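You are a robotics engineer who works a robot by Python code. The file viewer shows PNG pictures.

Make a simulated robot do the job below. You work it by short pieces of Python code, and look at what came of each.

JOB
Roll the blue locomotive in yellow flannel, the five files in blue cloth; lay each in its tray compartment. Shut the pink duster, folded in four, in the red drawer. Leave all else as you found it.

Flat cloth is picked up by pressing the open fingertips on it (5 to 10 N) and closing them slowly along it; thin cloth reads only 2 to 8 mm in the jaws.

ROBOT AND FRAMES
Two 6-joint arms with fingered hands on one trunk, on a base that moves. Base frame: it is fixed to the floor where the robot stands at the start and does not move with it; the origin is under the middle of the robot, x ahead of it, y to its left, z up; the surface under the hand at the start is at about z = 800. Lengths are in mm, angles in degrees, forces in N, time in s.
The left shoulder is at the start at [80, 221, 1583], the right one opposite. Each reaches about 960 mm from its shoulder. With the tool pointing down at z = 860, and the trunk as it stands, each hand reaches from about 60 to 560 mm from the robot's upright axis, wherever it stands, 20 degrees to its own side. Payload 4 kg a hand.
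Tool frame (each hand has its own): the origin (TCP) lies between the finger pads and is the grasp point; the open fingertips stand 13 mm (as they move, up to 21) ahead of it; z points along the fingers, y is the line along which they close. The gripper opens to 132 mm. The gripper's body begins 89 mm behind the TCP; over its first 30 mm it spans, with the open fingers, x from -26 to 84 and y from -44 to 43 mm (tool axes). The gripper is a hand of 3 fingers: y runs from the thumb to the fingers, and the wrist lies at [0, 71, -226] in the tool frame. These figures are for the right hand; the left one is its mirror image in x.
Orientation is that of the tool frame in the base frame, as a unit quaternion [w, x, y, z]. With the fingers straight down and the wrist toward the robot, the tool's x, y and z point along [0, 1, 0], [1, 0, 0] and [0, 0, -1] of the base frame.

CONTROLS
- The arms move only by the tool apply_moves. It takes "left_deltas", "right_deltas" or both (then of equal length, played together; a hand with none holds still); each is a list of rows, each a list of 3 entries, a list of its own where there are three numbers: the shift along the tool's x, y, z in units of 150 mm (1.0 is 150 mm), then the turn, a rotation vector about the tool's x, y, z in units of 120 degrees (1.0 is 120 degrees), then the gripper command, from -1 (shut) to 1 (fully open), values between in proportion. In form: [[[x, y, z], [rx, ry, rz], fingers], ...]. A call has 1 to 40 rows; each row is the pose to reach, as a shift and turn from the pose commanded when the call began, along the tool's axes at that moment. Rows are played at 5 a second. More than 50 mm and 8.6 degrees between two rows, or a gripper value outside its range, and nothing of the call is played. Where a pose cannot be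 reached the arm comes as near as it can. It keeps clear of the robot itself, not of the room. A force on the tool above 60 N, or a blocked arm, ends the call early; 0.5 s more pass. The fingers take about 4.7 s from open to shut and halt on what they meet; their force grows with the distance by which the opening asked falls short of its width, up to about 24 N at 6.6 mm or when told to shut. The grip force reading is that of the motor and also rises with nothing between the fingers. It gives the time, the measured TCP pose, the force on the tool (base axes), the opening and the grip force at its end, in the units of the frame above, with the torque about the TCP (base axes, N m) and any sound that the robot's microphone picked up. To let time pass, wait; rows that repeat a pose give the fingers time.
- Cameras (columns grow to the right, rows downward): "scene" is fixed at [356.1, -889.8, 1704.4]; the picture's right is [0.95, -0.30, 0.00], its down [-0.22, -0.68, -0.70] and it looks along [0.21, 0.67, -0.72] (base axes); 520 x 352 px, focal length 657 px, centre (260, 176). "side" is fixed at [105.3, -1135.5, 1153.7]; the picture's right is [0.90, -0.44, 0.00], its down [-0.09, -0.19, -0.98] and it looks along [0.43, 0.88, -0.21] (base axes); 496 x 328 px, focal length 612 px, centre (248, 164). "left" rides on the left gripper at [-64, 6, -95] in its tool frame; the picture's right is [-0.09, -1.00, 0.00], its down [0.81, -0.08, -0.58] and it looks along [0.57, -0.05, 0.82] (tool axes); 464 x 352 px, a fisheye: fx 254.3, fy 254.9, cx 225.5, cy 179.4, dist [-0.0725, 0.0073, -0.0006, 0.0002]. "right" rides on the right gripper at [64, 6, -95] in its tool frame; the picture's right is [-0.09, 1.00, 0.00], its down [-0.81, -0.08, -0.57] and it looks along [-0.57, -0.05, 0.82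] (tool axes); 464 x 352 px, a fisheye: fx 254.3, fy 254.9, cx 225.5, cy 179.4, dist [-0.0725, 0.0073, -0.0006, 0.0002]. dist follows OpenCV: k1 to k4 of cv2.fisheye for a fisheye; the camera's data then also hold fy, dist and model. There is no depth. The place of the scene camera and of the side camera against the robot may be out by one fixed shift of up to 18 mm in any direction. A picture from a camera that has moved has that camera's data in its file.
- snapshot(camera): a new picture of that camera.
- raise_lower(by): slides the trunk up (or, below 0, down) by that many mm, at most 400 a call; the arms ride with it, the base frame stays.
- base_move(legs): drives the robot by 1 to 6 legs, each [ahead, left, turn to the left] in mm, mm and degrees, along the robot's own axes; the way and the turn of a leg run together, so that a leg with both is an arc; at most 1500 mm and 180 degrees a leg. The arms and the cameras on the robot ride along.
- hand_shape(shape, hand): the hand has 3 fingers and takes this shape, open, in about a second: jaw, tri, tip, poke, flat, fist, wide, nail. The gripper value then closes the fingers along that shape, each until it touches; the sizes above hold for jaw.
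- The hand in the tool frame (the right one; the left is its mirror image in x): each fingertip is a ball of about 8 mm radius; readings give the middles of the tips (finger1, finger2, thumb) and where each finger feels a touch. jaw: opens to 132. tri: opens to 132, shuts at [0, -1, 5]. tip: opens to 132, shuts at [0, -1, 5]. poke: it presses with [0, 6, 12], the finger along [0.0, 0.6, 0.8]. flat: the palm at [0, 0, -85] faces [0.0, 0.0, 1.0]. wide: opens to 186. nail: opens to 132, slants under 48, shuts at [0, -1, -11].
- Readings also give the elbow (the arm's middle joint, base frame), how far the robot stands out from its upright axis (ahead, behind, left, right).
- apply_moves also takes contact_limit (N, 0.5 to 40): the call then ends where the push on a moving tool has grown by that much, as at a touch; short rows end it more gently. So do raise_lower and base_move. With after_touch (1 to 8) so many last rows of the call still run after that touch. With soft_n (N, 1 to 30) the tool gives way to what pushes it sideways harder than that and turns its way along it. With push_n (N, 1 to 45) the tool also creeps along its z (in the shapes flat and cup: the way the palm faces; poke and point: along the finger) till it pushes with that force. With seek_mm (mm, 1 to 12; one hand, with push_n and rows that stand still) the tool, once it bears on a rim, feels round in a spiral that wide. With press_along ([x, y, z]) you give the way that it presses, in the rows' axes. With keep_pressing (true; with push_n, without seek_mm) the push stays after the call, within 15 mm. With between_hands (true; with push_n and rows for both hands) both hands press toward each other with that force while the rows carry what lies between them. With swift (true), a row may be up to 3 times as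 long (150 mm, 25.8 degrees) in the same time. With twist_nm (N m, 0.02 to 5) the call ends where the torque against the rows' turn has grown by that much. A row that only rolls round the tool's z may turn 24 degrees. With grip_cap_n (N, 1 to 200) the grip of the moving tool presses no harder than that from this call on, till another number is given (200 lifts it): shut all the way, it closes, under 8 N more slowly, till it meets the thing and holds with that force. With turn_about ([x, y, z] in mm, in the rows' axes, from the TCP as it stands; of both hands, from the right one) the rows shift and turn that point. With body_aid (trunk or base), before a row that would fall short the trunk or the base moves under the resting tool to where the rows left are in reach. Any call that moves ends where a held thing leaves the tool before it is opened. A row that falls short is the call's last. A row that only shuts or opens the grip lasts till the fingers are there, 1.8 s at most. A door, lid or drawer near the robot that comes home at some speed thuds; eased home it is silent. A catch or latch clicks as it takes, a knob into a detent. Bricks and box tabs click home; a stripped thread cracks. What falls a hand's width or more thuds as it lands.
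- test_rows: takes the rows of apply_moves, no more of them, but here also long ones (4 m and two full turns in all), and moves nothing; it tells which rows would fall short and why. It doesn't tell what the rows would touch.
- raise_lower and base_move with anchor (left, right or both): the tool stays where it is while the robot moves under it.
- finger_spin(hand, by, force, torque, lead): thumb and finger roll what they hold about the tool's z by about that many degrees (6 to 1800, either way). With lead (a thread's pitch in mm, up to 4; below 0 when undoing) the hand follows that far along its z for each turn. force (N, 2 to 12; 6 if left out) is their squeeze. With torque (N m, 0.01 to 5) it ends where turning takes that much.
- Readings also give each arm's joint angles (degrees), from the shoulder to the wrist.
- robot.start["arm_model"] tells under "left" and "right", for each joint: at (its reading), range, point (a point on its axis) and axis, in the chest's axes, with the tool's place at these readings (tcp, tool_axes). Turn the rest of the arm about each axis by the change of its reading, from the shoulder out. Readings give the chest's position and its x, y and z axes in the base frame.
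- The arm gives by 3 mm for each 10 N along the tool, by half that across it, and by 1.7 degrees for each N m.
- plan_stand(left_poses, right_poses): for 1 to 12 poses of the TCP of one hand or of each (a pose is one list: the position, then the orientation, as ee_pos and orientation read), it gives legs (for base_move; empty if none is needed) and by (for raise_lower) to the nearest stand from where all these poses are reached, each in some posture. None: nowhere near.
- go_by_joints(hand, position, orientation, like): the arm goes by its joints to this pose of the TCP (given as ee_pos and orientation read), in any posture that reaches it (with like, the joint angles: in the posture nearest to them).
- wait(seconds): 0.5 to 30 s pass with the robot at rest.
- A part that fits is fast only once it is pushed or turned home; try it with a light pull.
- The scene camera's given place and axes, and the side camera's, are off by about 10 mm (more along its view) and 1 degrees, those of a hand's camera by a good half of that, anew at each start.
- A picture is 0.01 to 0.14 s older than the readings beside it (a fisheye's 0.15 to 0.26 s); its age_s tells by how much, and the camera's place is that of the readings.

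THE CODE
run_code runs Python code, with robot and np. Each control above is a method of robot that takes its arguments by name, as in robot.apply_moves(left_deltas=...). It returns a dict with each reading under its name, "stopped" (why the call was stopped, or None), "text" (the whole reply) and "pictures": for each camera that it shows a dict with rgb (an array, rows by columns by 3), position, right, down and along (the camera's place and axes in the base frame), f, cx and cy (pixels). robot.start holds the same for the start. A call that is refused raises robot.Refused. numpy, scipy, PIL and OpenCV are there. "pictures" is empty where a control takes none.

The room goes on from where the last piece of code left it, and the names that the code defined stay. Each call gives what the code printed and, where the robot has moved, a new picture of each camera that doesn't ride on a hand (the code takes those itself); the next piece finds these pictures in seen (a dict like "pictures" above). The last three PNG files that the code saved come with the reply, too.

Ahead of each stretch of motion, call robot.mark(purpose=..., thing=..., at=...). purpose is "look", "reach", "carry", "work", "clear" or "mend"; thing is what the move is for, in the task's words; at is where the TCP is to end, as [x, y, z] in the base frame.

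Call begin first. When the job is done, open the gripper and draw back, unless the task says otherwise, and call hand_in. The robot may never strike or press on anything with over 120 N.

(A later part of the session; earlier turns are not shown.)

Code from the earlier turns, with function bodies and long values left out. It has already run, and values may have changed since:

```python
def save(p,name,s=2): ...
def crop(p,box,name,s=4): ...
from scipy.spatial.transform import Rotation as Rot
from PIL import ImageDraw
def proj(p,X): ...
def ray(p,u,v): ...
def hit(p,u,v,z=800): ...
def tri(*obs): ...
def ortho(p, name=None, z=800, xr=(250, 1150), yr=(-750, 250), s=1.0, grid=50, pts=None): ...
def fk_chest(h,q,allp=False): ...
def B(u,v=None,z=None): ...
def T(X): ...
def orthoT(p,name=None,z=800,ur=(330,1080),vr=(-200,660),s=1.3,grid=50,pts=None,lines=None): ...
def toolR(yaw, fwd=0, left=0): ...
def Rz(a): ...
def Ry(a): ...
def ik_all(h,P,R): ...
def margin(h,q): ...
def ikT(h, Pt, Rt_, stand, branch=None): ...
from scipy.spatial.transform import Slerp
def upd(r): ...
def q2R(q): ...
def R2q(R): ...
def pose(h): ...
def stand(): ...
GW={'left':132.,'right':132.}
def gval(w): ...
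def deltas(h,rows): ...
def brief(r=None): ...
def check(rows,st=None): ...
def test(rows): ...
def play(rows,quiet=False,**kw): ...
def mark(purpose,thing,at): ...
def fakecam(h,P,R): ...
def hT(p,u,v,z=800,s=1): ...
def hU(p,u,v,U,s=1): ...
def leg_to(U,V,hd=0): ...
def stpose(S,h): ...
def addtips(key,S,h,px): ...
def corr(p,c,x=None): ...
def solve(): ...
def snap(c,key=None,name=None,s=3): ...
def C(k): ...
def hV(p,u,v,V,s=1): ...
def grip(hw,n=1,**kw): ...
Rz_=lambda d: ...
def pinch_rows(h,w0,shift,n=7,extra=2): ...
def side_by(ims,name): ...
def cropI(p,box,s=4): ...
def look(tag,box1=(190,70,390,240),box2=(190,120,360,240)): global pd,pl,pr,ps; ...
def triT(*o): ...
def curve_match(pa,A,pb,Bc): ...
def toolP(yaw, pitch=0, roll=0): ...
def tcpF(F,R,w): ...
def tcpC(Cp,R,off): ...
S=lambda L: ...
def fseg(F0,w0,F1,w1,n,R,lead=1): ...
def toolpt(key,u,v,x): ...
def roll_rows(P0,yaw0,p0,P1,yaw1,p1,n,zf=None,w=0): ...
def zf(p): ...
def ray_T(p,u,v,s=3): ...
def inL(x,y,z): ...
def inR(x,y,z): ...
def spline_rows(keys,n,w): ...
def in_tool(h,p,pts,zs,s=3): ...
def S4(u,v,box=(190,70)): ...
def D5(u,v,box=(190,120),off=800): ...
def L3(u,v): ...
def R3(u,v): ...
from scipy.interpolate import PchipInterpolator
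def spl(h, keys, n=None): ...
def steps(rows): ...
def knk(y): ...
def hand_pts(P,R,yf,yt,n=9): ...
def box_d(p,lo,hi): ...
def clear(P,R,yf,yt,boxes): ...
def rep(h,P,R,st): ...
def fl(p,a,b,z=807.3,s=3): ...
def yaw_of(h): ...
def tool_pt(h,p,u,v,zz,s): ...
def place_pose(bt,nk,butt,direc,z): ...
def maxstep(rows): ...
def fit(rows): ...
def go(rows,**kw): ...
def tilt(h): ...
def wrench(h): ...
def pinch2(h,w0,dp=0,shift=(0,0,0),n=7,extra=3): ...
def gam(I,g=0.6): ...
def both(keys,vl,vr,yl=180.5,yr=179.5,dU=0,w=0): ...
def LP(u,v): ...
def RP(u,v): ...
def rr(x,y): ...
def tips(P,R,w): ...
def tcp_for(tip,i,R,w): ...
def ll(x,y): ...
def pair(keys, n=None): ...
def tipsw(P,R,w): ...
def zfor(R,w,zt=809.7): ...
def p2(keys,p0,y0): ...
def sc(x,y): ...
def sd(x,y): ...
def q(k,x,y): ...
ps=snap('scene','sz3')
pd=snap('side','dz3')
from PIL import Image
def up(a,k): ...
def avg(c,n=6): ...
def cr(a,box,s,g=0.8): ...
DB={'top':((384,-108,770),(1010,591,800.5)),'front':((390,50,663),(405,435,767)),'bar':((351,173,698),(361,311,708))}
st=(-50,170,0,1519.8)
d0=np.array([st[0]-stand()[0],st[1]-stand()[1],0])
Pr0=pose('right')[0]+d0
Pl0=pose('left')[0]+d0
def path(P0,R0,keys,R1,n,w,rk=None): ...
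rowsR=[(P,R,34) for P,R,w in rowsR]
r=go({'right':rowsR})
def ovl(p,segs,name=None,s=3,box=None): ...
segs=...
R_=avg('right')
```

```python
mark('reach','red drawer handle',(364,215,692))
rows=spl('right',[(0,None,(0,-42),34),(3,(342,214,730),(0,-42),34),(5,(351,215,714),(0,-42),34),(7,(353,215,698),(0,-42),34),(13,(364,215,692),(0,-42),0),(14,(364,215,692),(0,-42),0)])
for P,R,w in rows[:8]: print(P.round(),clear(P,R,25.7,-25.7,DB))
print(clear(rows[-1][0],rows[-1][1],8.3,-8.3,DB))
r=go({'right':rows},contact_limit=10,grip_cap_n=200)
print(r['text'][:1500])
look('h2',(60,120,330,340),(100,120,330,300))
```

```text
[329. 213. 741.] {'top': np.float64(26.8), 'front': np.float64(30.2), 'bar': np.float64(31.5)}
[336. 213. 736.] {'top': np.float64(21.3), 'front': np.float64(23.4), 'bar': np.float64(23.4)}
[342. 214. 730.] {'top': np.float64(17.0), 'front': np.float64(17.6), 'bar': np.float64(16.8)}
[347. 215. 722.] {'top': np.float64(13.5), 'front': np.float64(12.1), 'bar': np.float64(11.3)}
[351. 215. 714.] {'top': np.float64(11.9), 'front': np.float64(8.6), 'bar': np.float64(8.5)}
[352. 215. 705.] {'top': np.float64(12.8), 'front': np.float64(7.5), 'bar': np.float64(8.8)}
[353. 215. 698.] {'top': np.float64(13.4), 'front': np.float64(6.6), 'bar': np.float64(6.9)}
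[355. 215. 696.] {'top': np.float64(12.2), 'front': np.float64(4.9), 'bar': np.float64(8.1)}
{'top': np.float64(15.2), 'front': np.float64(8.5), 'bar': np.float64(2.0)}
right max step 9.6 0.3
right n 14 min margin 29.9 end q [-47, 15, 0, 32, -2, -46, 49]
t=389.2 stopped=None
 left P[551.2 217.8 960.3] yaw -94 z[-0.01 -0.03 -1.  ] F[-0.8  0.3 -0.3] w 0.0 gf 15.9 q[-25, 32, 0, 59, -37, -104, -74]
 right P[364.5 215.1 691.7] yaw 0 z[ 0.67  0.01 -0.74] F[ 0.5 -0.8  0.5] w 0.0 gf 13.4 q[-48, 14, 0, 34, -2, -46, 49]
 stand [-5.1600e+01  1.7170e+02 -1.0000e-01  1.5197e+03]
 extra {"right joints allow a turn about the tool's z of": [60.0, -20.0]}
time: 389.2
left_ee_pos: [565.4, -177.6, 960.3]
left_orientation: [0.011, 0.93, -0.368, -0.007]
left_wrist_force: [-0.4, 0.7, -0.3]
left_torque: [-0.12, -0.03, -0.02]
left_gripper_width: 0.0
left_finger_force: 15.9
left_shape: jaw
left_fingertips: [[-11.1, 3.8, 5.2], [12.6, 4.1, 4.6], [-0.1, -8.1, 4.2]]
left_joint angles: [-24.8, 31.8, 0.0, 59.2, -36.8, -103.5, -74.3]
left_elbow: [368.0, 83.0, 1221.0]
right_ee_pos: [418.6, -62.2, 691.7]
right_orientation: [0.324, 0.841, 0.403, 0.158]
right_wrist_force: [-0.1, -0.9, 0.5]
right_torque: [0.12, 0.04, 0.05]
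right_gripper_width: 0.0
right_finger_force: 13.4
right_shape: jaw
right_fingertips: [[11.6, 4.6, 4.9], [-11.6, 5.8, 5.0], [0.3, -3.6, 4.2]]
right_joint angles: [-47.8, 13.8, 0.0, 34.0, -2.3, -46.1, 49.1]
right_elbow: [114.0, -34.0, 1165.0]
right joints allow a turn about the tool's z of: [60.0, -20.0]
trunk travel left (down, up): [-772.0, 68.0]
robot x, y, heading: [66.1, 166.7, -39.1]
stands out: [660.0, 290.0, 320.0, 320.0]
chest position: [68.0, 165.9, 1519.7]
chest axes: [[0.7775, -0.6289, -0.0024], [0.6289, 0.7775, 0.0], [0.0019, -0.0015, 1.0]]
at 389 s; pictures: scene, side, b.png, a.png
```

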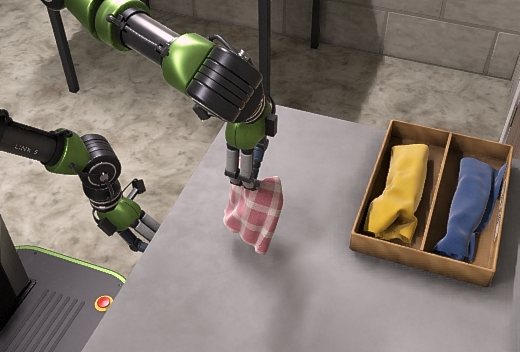

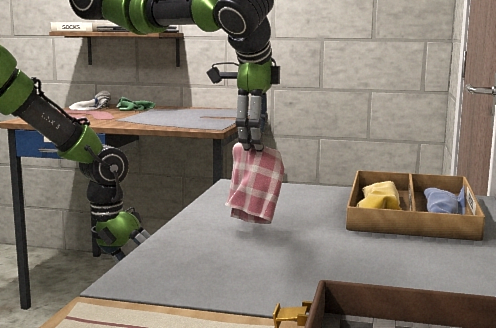

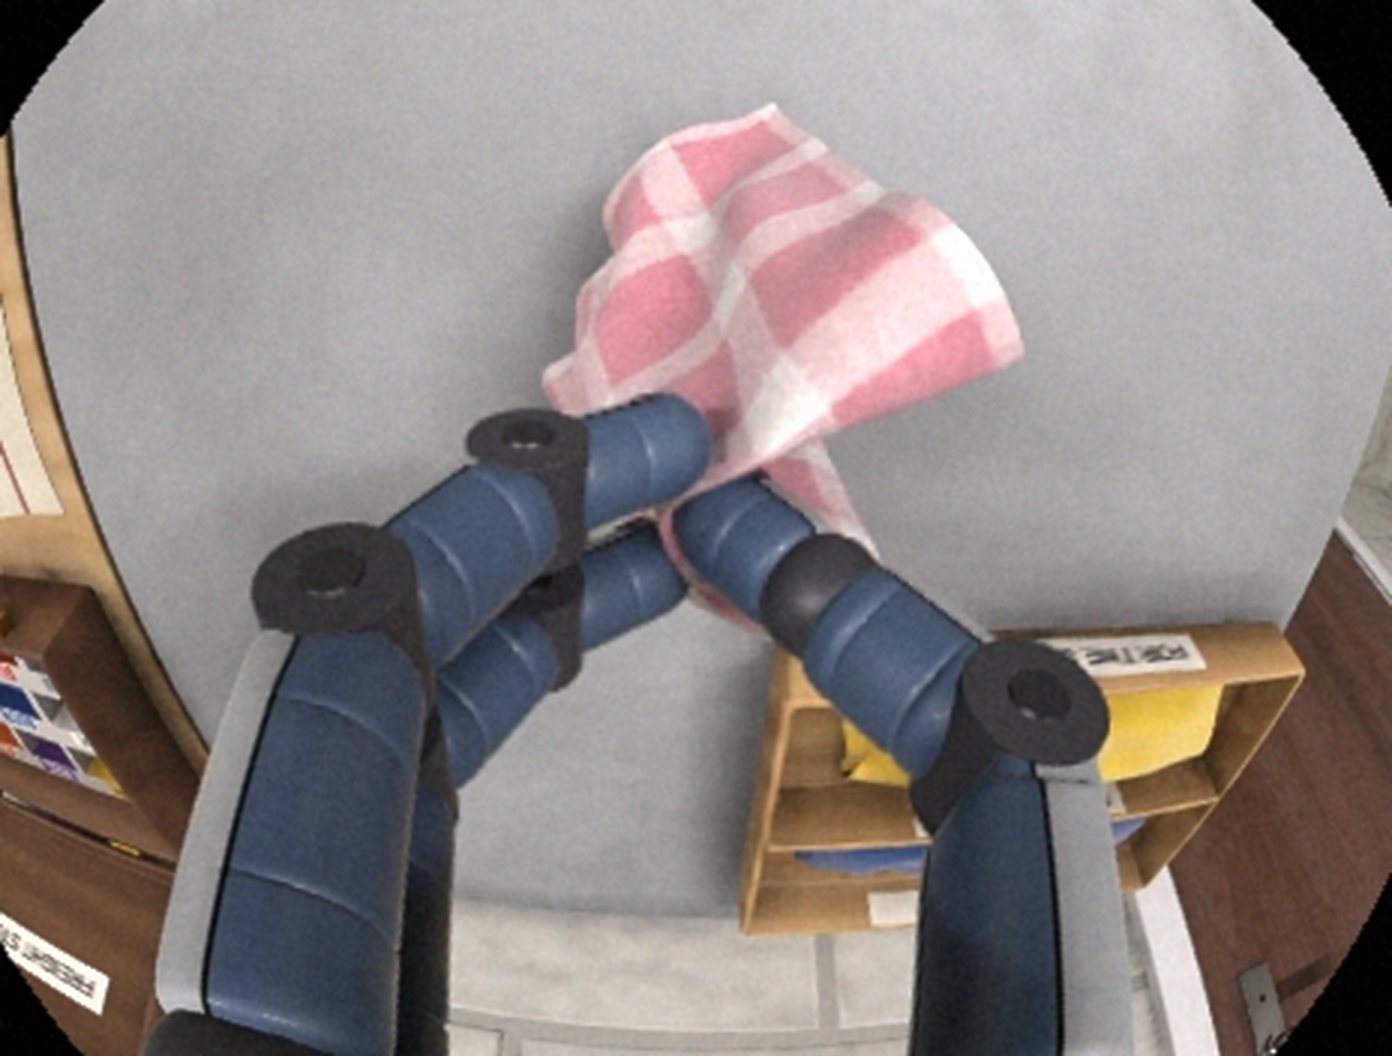

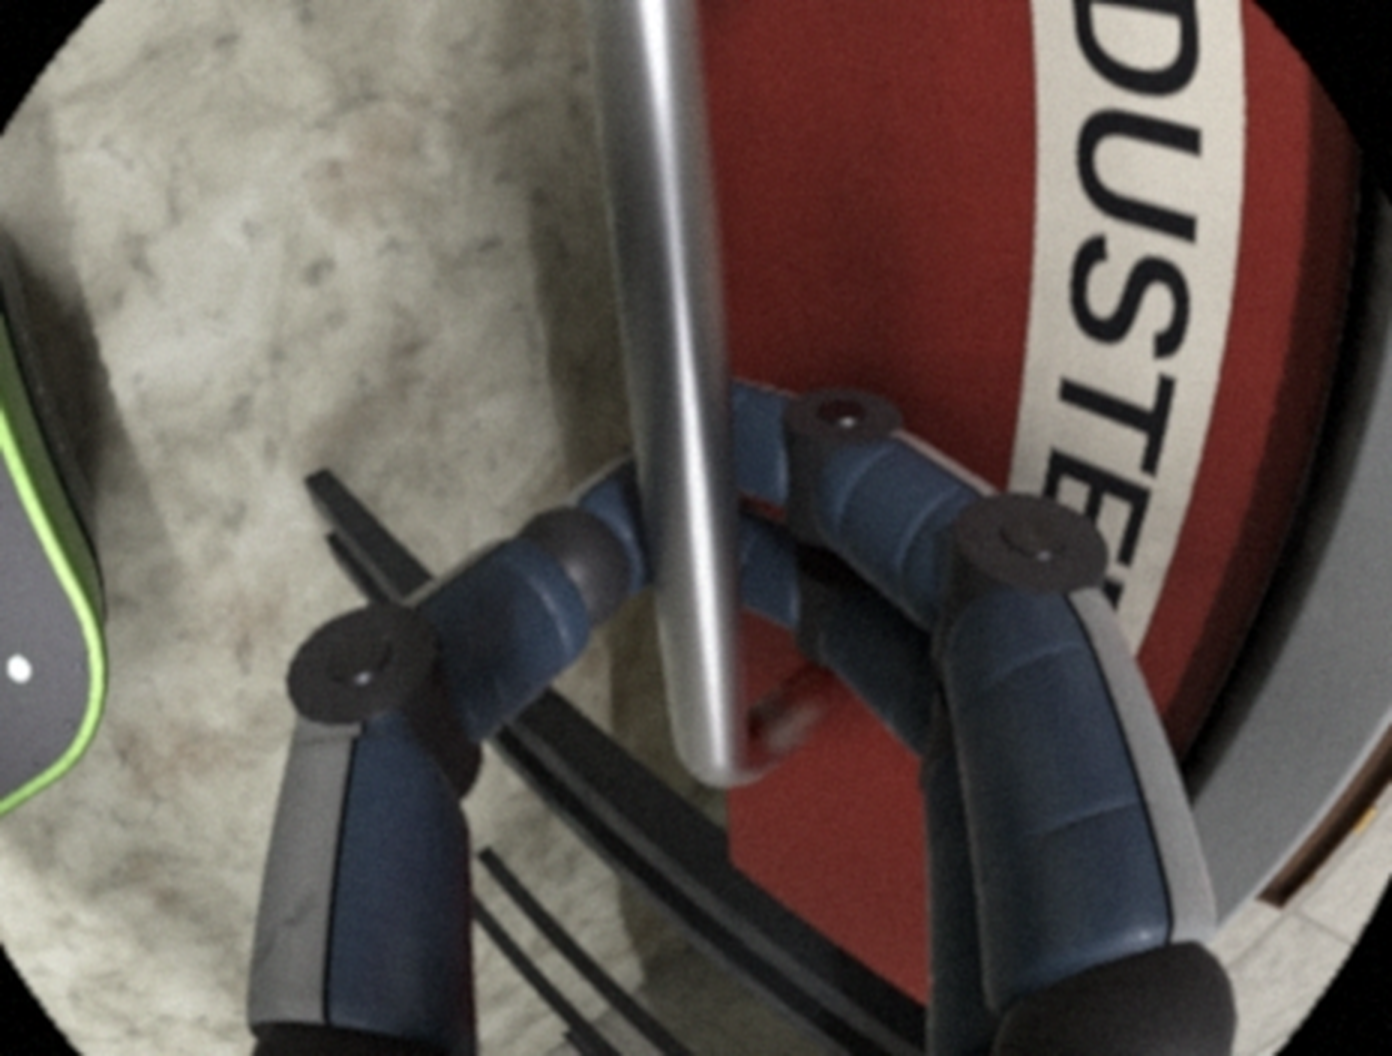

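```python
mark('work','red drawer',(140,215,692))
P0,R0=pose('right'); R0=toolP(0,-42)
us=[361,357,353,349,344,338,330,320,308,295,282,269,256,244,234,226,220]
rows=[(np.array([u,215,692.]),R0,0) for u in us]
r=go({'right':rows})
look('h3',(0,120,330,340),(50,120,330,300))
```

```text
right max step 13.0 0.5
right n 17 min margin 30.9 end q [-70, -1, 0, 53, -2, -52, 71]
t=393.2 stopped=None
 left P[551.6 217.6 960.1] yaw -94 z[-0.01 -0.03 -1.  ] F[-0.5  0.3 -0.2] w 0.0 gf 16.0 q[-25, 32, 0, 59, -37, -104, -74]
 right P[222.6 214.9 692. ] yaw -0 z[ 0.66 -0.   -0.75] F[ 8.3 -1.5 -1.3] w 0.0 gf 2.5 q[-70, -1, 0, 54, -2, -52, 71]
 stand [-5.1100e+01  1.7150e+02 -1.0000e-01  1.5197e+03]
 extra {'right_touch': [[10.5, 11.3, -5.3], [-11.5, 10.9, -4.4], None], "right joints allow a turn about the tool's z of": [50.0, -60.0]}
at 393 s; pictures: scene, side, b.png, a.png
```

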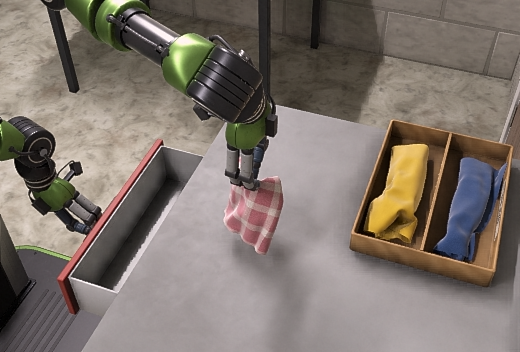

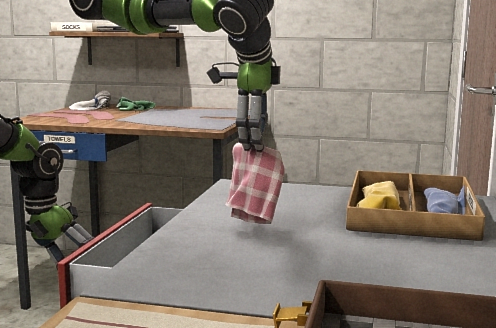

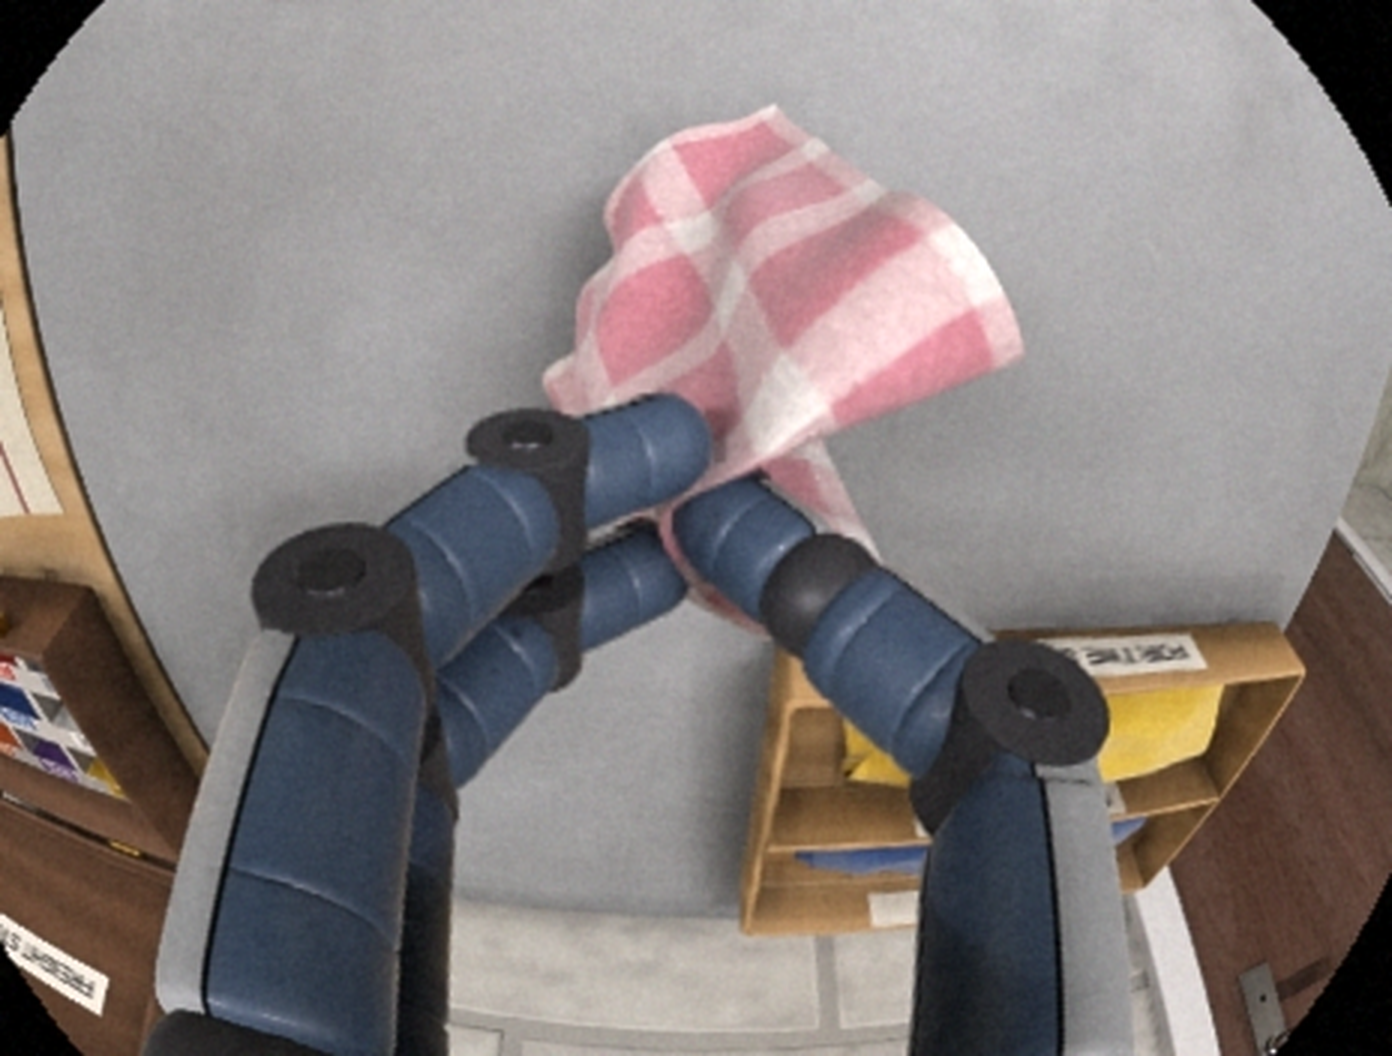

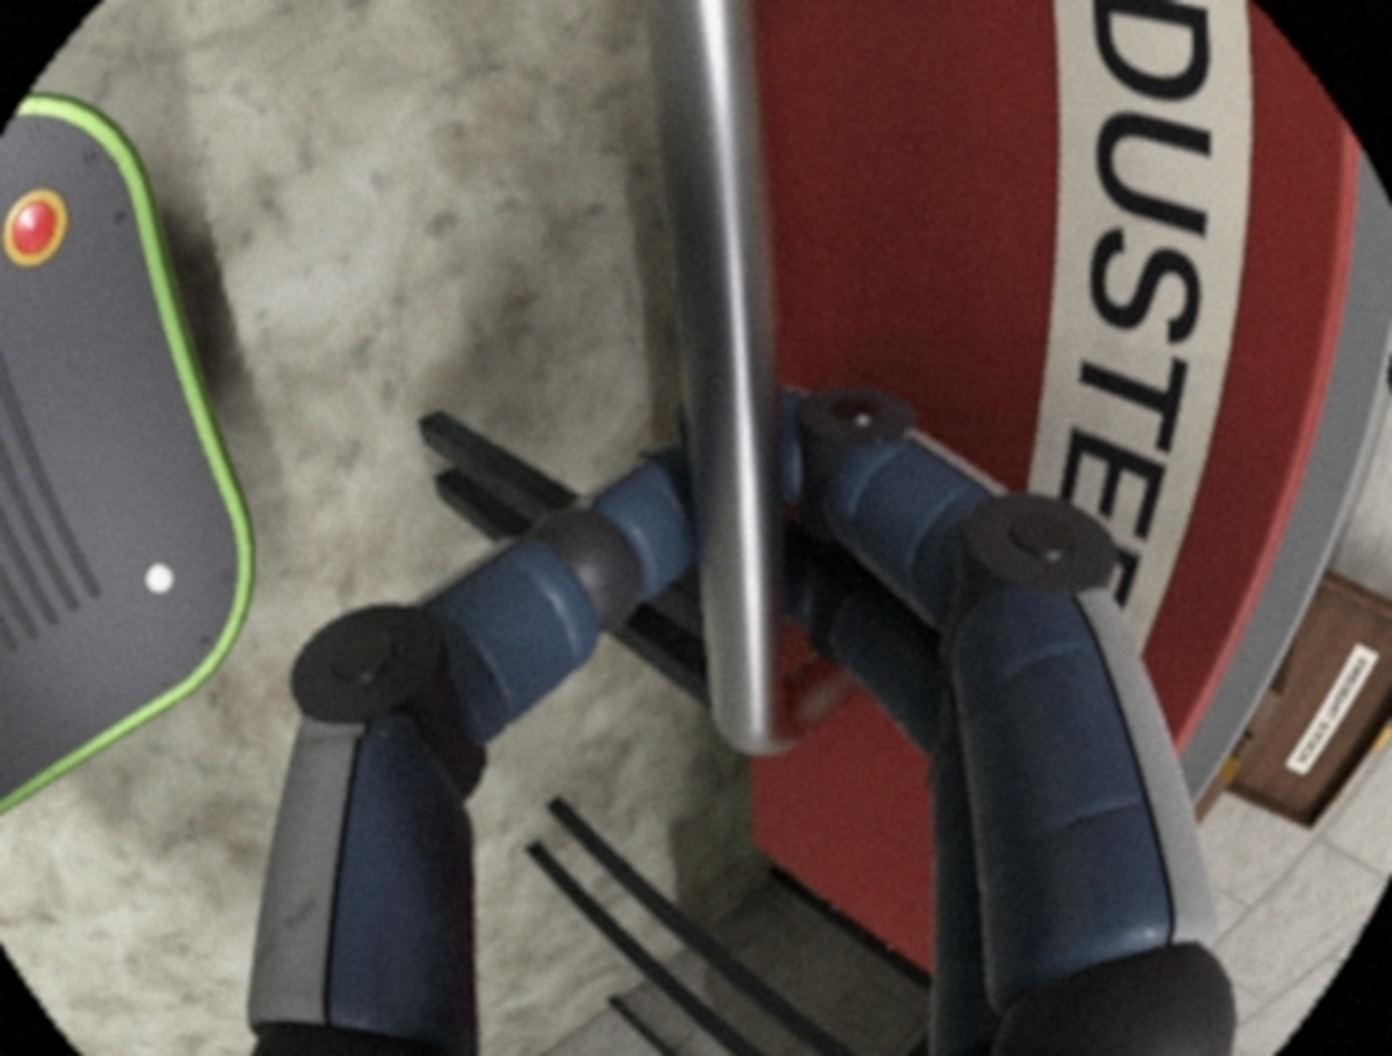

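```python
us=np.arange(215,119,-5)
rows=[(np.array([u,215,692.]),R0,0) for u in us]
r=go({'right':rows},contact_limit=9)
look('h4',(0,120,330,352),(30,120,330,328))
cropI(ps,(0,100,260,352),4).save('c.png')
```

```text
right max step 7.6 0.4
right n 20 min margin 16.5 end q [-90, -4, 0, 57, -2, -53, 92]
t=397.9 stopped=None
 left P[551.6 217.6 960. ] yaw -94 z[-0.01 -0.03 -1.  ] F[-0.4  0.5 -0.3] w 0.0 gf 16.5 q[-25, 32, 0, 59, -37, -104, -74]
 right P[119.7 214.6 690.8] yaw 0 z[ 0.67 -0.01 -0.74] F[ 8.3 -0.7  0.3] w 0.0 gf 24.0 q[-91, -3, 0, 56, -3, -53, 93]
 stand [-5.1300e+01  1.7140e+02 -1.0000e-01  1.5197e+03]
 extra {'right_touch': [[8.7, 7.4, -2.5], None, None], "right joints allow a turn about the tool's z of": [40.0, -60.0]}
at 398 s; pictures: scene, side, b.png, a.png, c.png
```

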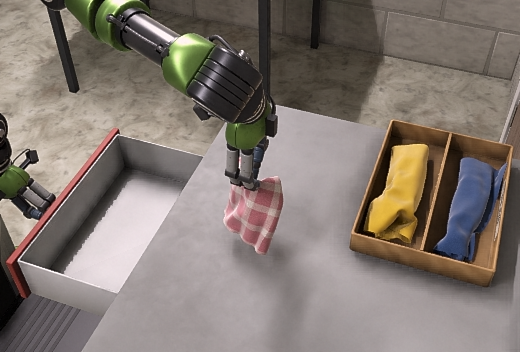

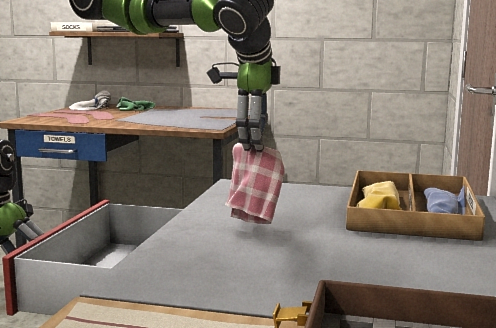

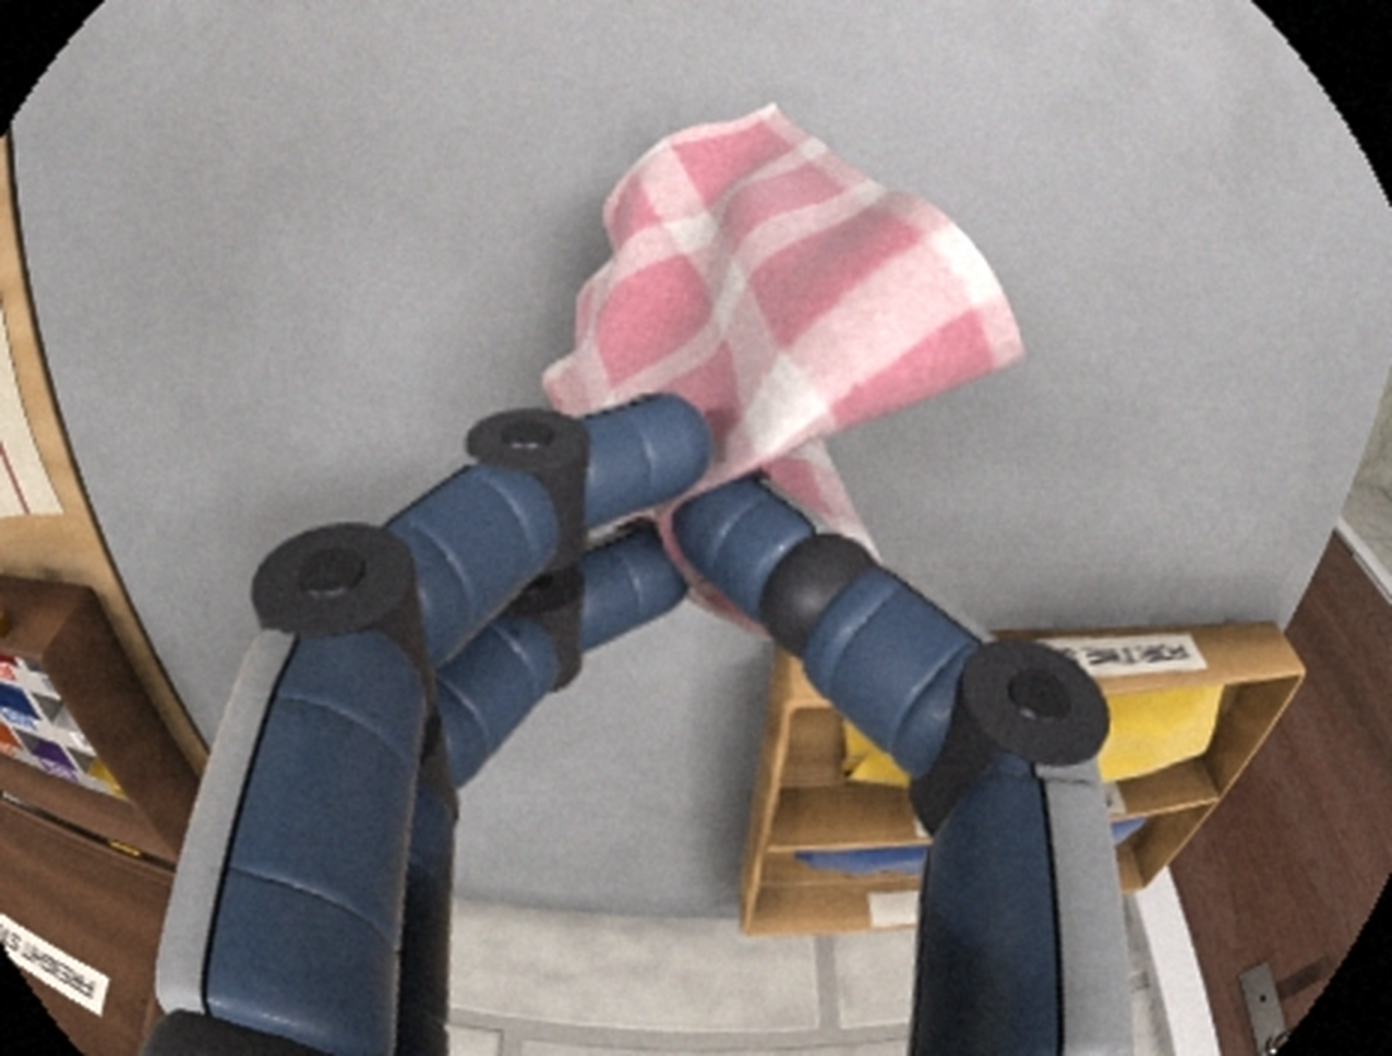

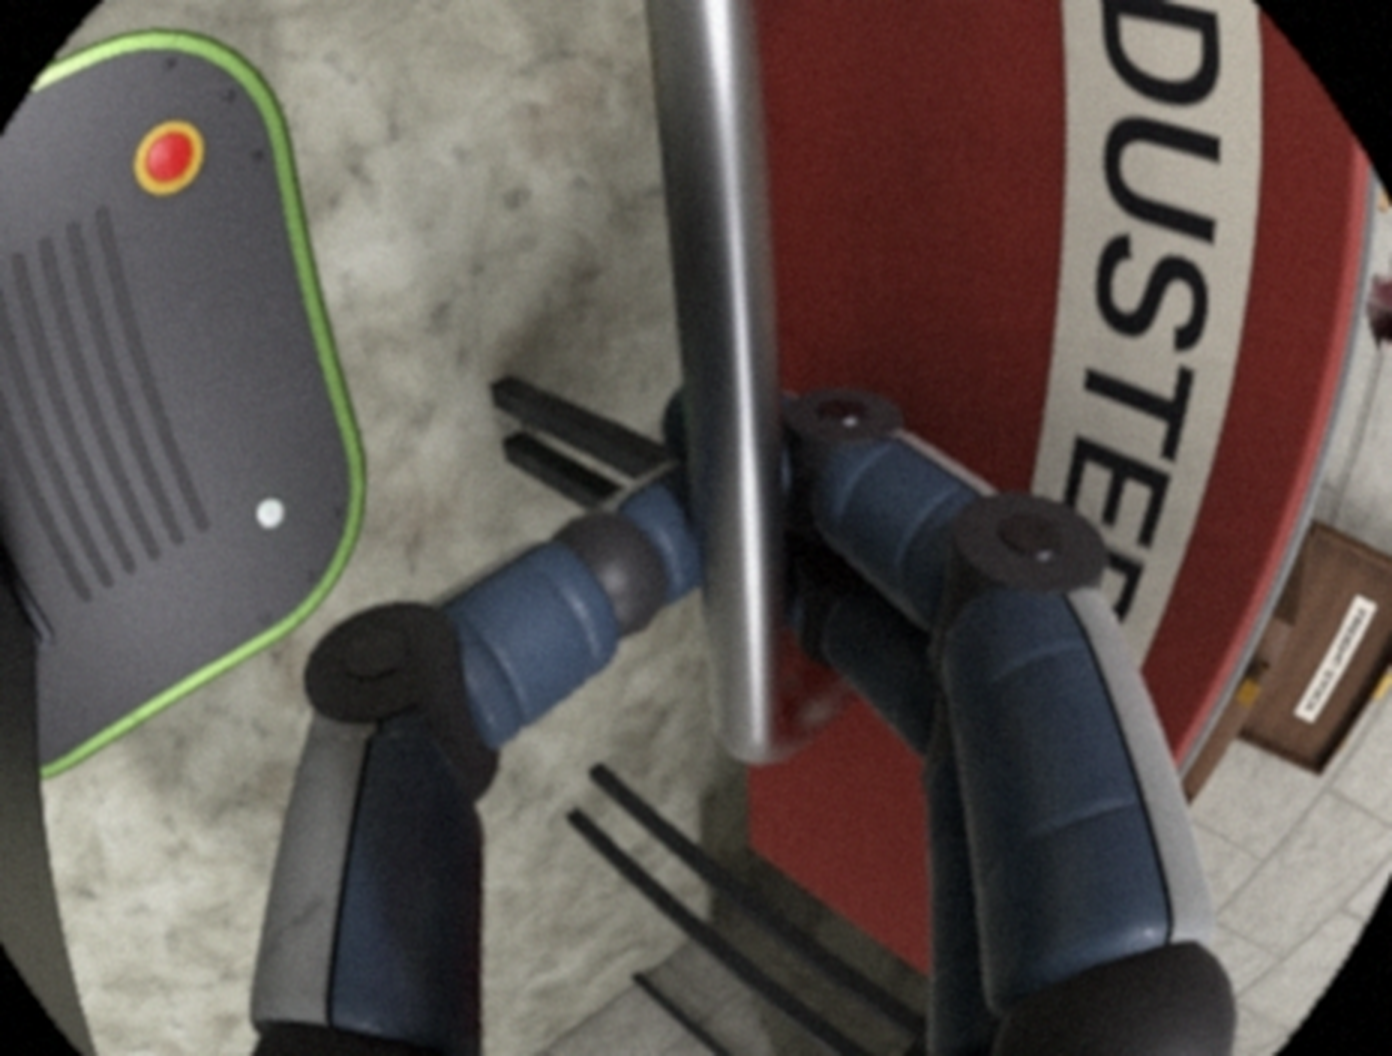

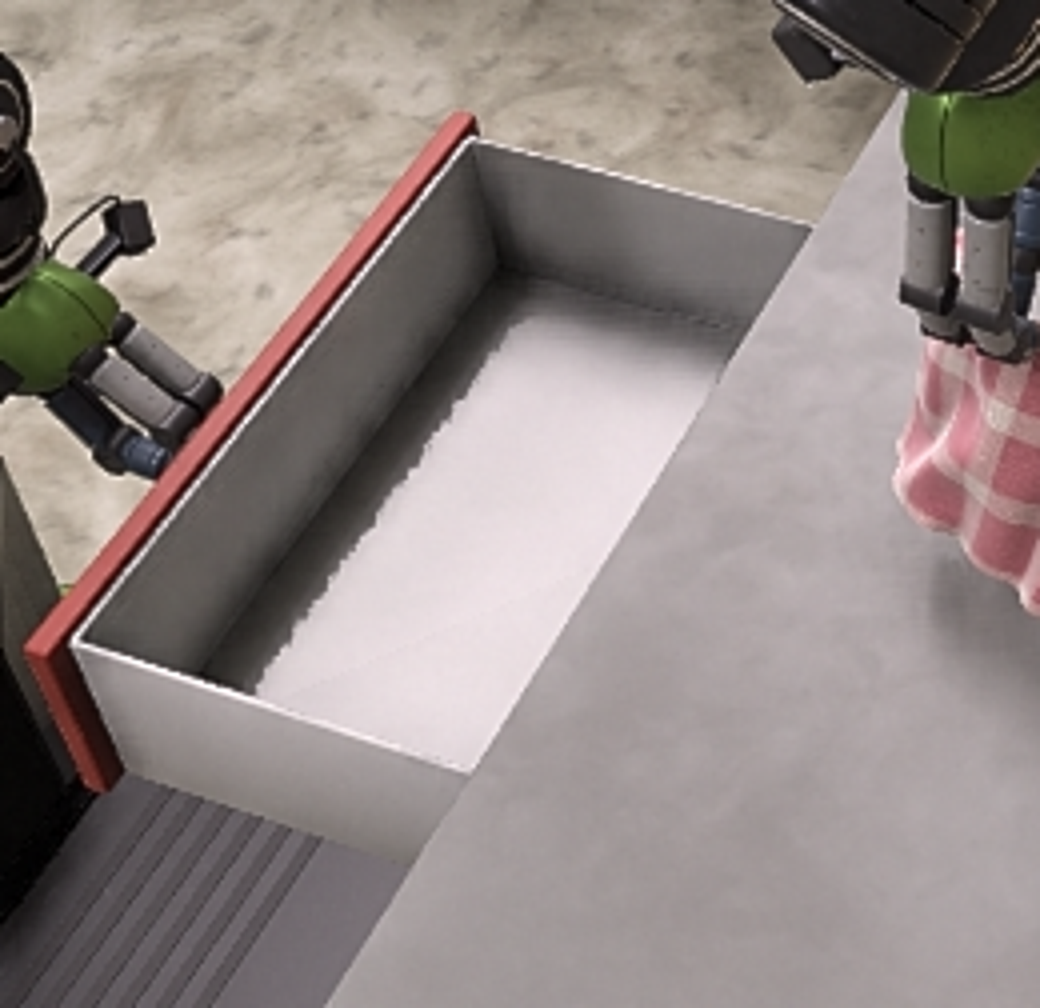

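```python
cropI(pd,(0,180,200,328),6).save('b.png')
def sc(x,y): return (ps,x/4,100+y/4)
for z in (755,760): print(z,[hT(*sc(*p),z=z) for p in [(470,140),(76,640),(808,228),(470,772)]])
for z in (660,668,676): print(z,hT(*sc(497,268),z=z),hT(*sc(125,772),z=z))
print([hT(*sc(*p),z=766) for p in [(456,112),(26,648)]])
```

```text
755 [array([157.6, 432.4, 755. ]), array([157.9,  73.9, 755. ]), array([357.5, 430.9, 755. ]), array([360. ,  71.9, 755. ])]
760 [array([161.2, 427.7, 760. ]), array([161.5,  71.1, 760. ]), array([360.1, 426.2, 760. ]), array([362.5,  69.2, 760. ])]
660 [157.6 430.9 660. ] [158.2  68.6 660. ]
668 [162.8 424.1 668. ] [163.4  64.6 668. ]
676 [168.  417.2 676. ] [168.6  60.6 676. ]
[array([147.1, 439.5, 766. ]), array([147.5,  56.4, 766. ])]
at 398 s; pictures: b.png
```

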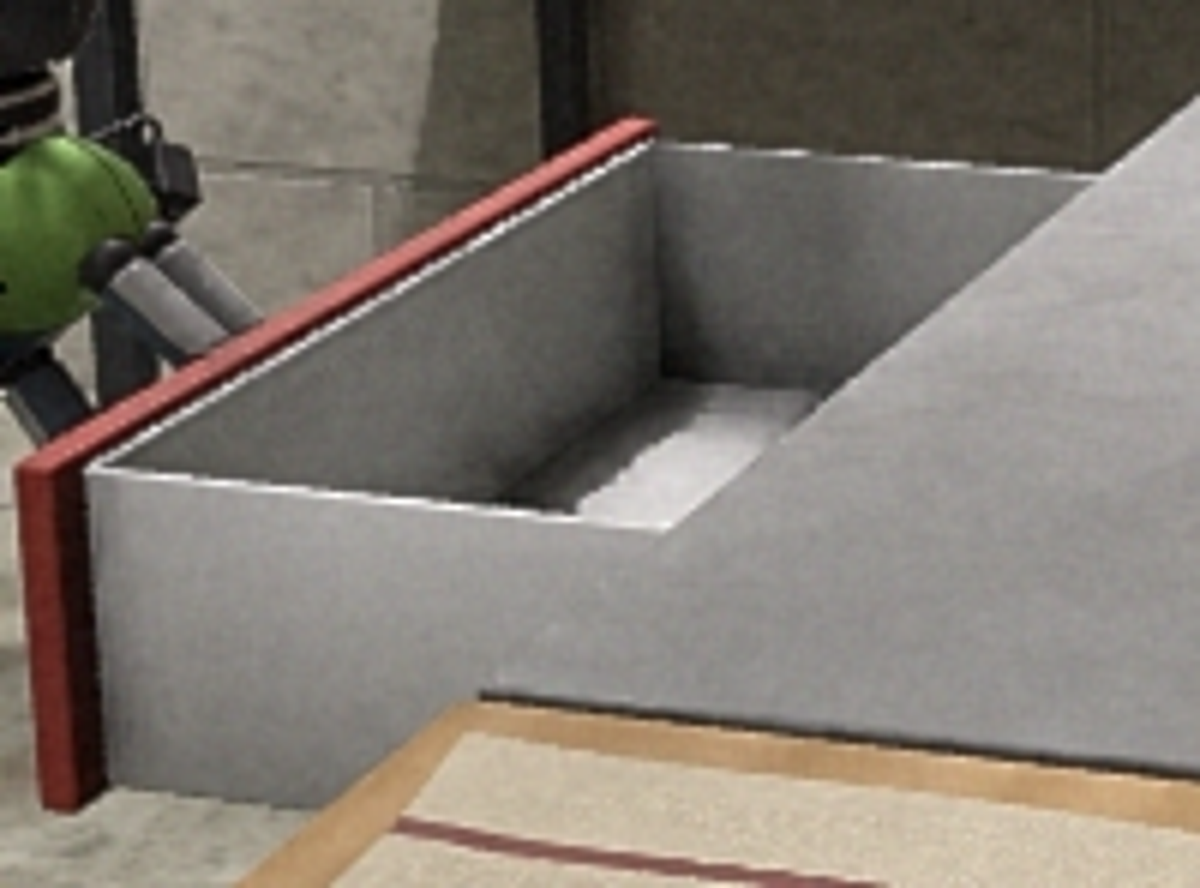

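```python
def sd(x,y): return (pd,x/6,180+y/6)
print('far top',triT(sc(470,140),sd(655,143)))
print('far floor',triT(sc(497,268),sd(662,375)))
print('near top',triT(sc(76,640),sd(92,468)))
print('front top',triT(sc(456,112),sd(622,118)),triT(sc(26,648),sd(18,470)))
print('front bottom',triT(sc(104,793),sd(75,812)))
A=avg('scene');D=avg('side')
side_by([cr(A,(210,160,300,270),8),cr(D,(212,135,297,235),9)],'c.png')
```

```text
far top (array([169.6, 418.2, 770.1]), array([1., 1.]))
far floor (array([170.5, 414.6, 679.2]), array([0.4, 0.4]))
near top (array([168.4,  65.3, 770.2]), array([0.4, 0.4]))
front top (array([152.2, 431.2, 774.7]), array([1.2, 1.2])) (array([152.8,  52.6, 773. ]), array([0.2, 0.2]))
front bottom (array([163.5,  50. , 670.8]), array([0.6, 0.6]))
at 398 s; pictures: c.png
```

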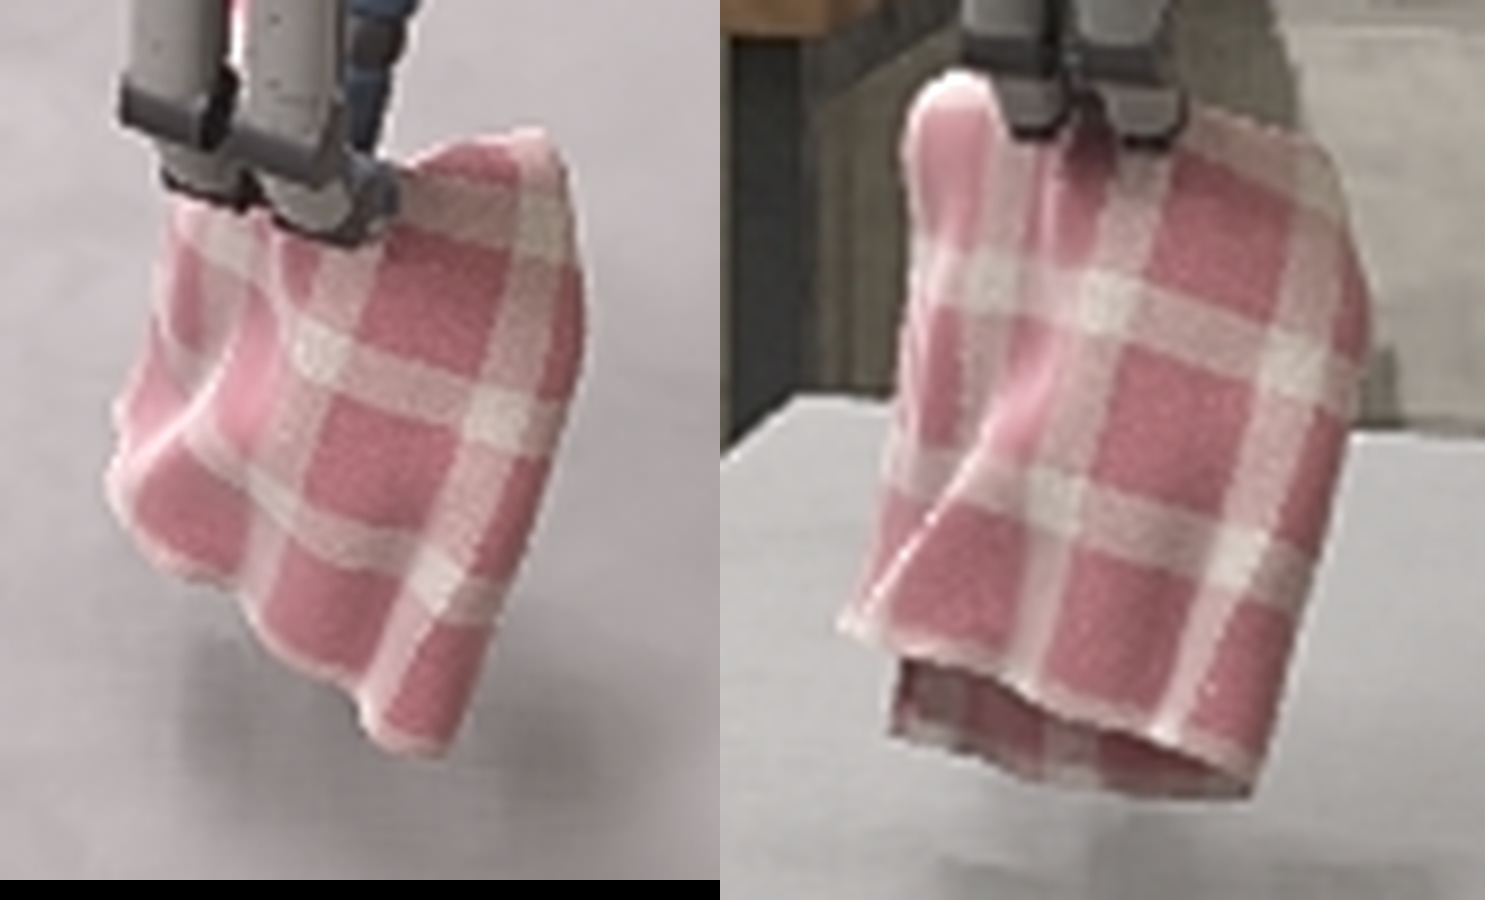

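```python
def s8(x,y): return (ps,210+x/8,160+y/8)
def d9(x,y): return (pd,212+(x-720)/9,135+y/9)
P=pose('left')[0]
for nm,a,b in [('far bottom',(440,755),(1250,795)),('x1',(432,588),(1238,560)),('x2',(497,415),(1293,372)),('x3',(320,352),(1108,300)),('x4',(275,500),(1055,505)),('far top',(540,135),(1325,155)),('finger tip far',(335,240),(1145,145)),('hem wave',(120,500),(855,630))]:
    X,res=triT(s8(*a),d9(*b)); print(nm,(X-P).round(),res)
print('near corner',triT(ll(775,105),d9(838,625))[0]-P, triT(ll(775,105),s8(115,410))[0]-P)
print('near ridge',triT(ll(1020,350),d9(940,75))[0]-P)
pr1=C('rh1')
def r10(x,y): return (pr1,415+x/10,55+y/10)
print('inner right near corner',triT(r10(150,440),d9(892,738)),P)
print('outer right near corner',triT(r10(345,450),ll(775,105)))
print('far corner',triT(r10(228,820),d9(1250,795)))
```

```text
far bottom [  39.  -35. -131.] [0.8 0.8]
x1 [ 35. -29. -86.] [0.6 0.6]
x2 [ 41.  -7. -54.] [0.6 0.6]
x3 [  6. -15. -40.] [0.4 0.4]
x4 [ -2. -23. -79.] [0. 0.]
far top [ 36.  38. -20.] [2.7 2.7]
finger tip far [ 11. -12. -10.] [2.1 2.1]
hem wave [ -45.   -9. -112.] [1. 1.]
near corner [ -57.87278541   22.38836796 -119.9       ] [ -58.07278541   22.28836796 -120.8       ]
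near ridge [-36.47278541  47.28836796  -5.7       ]
inner right near corner (array([507.5, 228.9, 819. ]), array([1.3, 1.3])) [551.57278541 217.61163204 960.        ]
outer right near corner (array([493.9, 239. , 838.3]), array([1.3, 1.3]))
far corner (array([594.6, 166.4, 836.7]), array([2.3, 2.3]))
at 398 s; pictures: none, as the robot has not moved
```

```python
def rayT(p,u,v):
    a=hT(p,u,v,z=900); b=hT(p,u,v,z=850); return a,b
for nm,q in [('outer left',(425,135)),('inner left',(335,255)),('outer right',(345,450)),('inner right',(150,440))]:
    a,b=rayT(*r10(*q))
    print(nm,[((a+(b-a)*(U-a[0])/(b[0]-a[0]))-P).round().tolist() for U in (495,510,530,560)])
DB2={'top':((384,-108,770),(1010,591,800.5)),'front':((150,50,663),(170,435,774)),'wl':((160,414,670),(400,420,771)),'wr':((160,62,670),(400,68,771)),'floor':((160,62,660),(400,420,676))}
for Pp,o in [((330,330,955),(266,0)),((330,330,955),(266,5)),((285,345,880),(268,8)),((280,345,830),(268,12)),((280,290,802),(268,12)),((280,235,770),(268,14)),((280,190,730),(268,18)),((280,150,702),(268,20)),((280,150,702),(268,30)),((280,170,700),(268,35)),((280,150,760),(268,10)),((280,190,850),(268,0))]:
    print(Pp,o,rep('left',Pp,toolP(*o),stand()),{k:float(v) for k,v in clear(np.array(Pp,float),toolP(*o),8.3,-8.3,DB2).items()})
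```

```text
outer left [[-57.0, 51.0, -117.0], [-42.0, 51.0, -116.0], [-22.0, 50.0, -114.0], [8.0, 49.0, -111.0]]
inner left [[-57.0, 37.0, -125.0], [-42.0, 35.0, -124.0], [-22.0, 34.0, -123.0], [8.0, 31.0, -122.0]]
outer right [[-57.0, 20.0, -122.0], [-42.0, 17.0, -121.0], [-22.0, 14.0, -119.0], [8.0, 9.0, -117.0]]
inner right [[-57.0, 13.0, -142.0], [-42.0, 10.0, -142.0], [-22.0, 6.0, -143.0], [8.0, 1.0, -143.0]]
(330, 330, 955) (266, 0) ([-24, -8, 0, 110, -41, -112, -83], 3) {'top': 147.5, 'front': 221.6, 'wl': 186.4, 'wr': 301.5, 'floor': 266.0}
(330, 330, 955) (266, 5) ([-27, -7, 0, 108, -46, -114, -82], 1) {'top': 146.8, 'front': 221.1, 'wl': 186.9, 'wr': 299.1, 'floor': 265.3}
(285, 345, 880) (268, 8) ([-30, -12, 0, 100, -44, -109, -69], 6) {'top': 106.0, 'front': 135.3, 'wl': 113.2, 'wr': 261.0, 'floor': 189.9}
(280, 345, 830) (268, 12) ([-33, -10, 0, 88, -45, -106, -60], 9) {'top': 87.1, 'front': 101.5, 'wl': 73.8, 'wr': 234.5, 'floor': 139.4}
(280, 290, 802) (268, 12) ([-41, -3, 0, 76, -40, -107, -51], 8) {'top': 84.0, 'front': 92.1, 'wl': 107.6, 'wr': 173.1, 'floor': 111.4}
(280, 235, 770) (268, 14) ([-48, 7, 0, 57, -36, -106, -41], 9) {'top': 82.8, 'front': 87.8, 'wl': 146.4, 'wr': 109.4, 'floor': 79.1}
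(280, 190, 730) (268, 18) (None, -99) {'top': 69.2, 'front': 84.3, 'wl': 187.3, 'wr': 56.8, 'floor': 38.7}
(280, 150, 702) (268, 20) (None, -99) {'top': 61.0, 'front': 70.4, 'wl': 228.9, 'wr': 9.7, 'floor': 10.5}
(280, 150, 702) (268, 30) (None, -99) {'top': 60.6, 'front': 66.3, 'wl': 238.5, 'wr': -8.6, 'floor': 9.5}
(280, 170, 700) (268, 35) (None, -99) {'top': 60.7, 'front': 63.9, 'wl': 223.5, 'wr': -10.2, 'floor': 7.1}
(280, 150, 760) (268, 10) ([-54, 19, 0, 40, -29, -101, -32], 14) {'top': 82.5, 'front': 87.0, 'wl': 223.0, 'wr': 30.1, 'floor': 69.6}
(280, 190, 850) (268, 0) ([-47, 0, 0, 85, -30, -112, -49], 3) {'top': 94.5, 'front': 112.8, 'wl': 208.4, 'wr': 126.9, 'floor': 161.0}
at 398 s; pictures: none, as the robot has not moved
```

```python
keysL=[(0,None,(266,-1.5,-0.5),0),(4,(470,262,962),(268,-3,3),0),(8,(345,318,956),(272,-4,7),0),(10,(300,338,930),(277,-2,7),0),(13,(283,349,868),(284,2,5),0),(16,(280,350,832),(288,5,3),0)]
rows=spl('left',keysL)
hang=np.array([[39,-35,-131],[-58,22,-121],[-44,11,-142],[-45,52,-116],[41,-7,-54],[36,38,-20],[40,30,-125]],float)
Rl0=pose('left')[1]
for P,R,w in rows:
    H=P+(R@Rl0.T@hang.T).T
    print(P.round(),rep('left',P,R,stand()),{k:round(min(box_d(p,*b) for p in H)) for k,b in DB2.items()})
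```

```text
[535. 228. 961.] ([-24, 28, 0, 65, -37, -105, -75], 10) {'top': 18, 'front': 315, 'wl': 179, 'wr': 198, 'floor': 170}
[516. 238. 962.] ([-24, 24, 0, 72, -37, -106, -76], 9) {'top': 18, 'front': 297, 'wl': 163, 'wr': 199, 'floor': 161}
[494. 250. 962.] ([-24, 19, 0, 79, -37, -108, -77], 7) {'top': 18, 'front': 278, 'wl': 146, 'wr': 202, 'floor': 152}
[470. 262. 962.] ([-24, 14, 0, 86, -38, -109, -77], 6) {'top': 17, 'front': 256, 'wl': 130, 'wr': 206, 'floor': 145}
[441. 276. 962.] ([-23, 9, 0, 94, -38, -110, -77], 5) {'top': 16, 'front': 230, 'wl': 116, 'wr': 204, 'floor': 141}
[408. 290. 960.] ([-24, 2, 0, 101, -38, -110, -76], 5) {'top': 15, 'front': 200, 'wl': 104, 'wr': 206, 'floor': 139}
[374. 305. 959.] ([-24, -4, 0, 107, -38, -110, -74], 5) {'top': 34, 'front': 169, 'wl': 92, 'wr': 213, 'floor': 136}
[345. 318. 956.] ([-24, -9, 0, 112, -38, -110, -73], 5) {'top': 32, 'front': 142, 'wl': 82, 'wr': 223, 'floor': 133}
[318. 329. 946.] ([-24, -13, 0, 114, -38, -111, -69], 4) {'top': 23, 'front': 113, 'wl': 68, 'wr': 236, 'floor': 124}
[300. 338. 930.] ([-25, -15, 0, 113, -38, -111, -65], 4) {'top': 23, 'front': 89, 'wl': 50, 'wr': 247, 'floor': 107}
[292. 343. 910.] ([-25, -16, 0, 110, -38, -110, -61], 5) {'top': 31, 'front': 75, 'wl': 33, 'wr': 255, 'floor': 88}
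[286. 347. 887.] ([-26, -15, 0, 105, -37, -110, -57], 5) {'top': 39, 'front': 66, 'wl': 20, 'wr': 264, 'floor': 66}
[283. 349. 868.] ([-26, -14, 0, 101, -36, -110, -54], 5) {'top': 53, 'front': 60, 'wl': 14, 'wr': 270, 'floor': 47}
[281. 350. 854.] ([-26, -13, 0, 97, -36, -110, -52], 5) {'top': 59, 'front': 56, 'wl': 11, 'wr': 275, 'floor': 34}
[280. 350. 841.] ([-26, -11, 0, 93, -35, -110, -50], 5) {'top': 61, 'front': 53, 'wl': 8, 'wr': 278, 'floor': 22}
[280. 350. 832.] ([-26, -10, 0, 91, -35, -110, -48], 5) {'top': 62, 'front': 50, 'wl': 6, 'wr': 281, 'floor': 13}
at 398 s; pictures: none, as the robot has not moved
```

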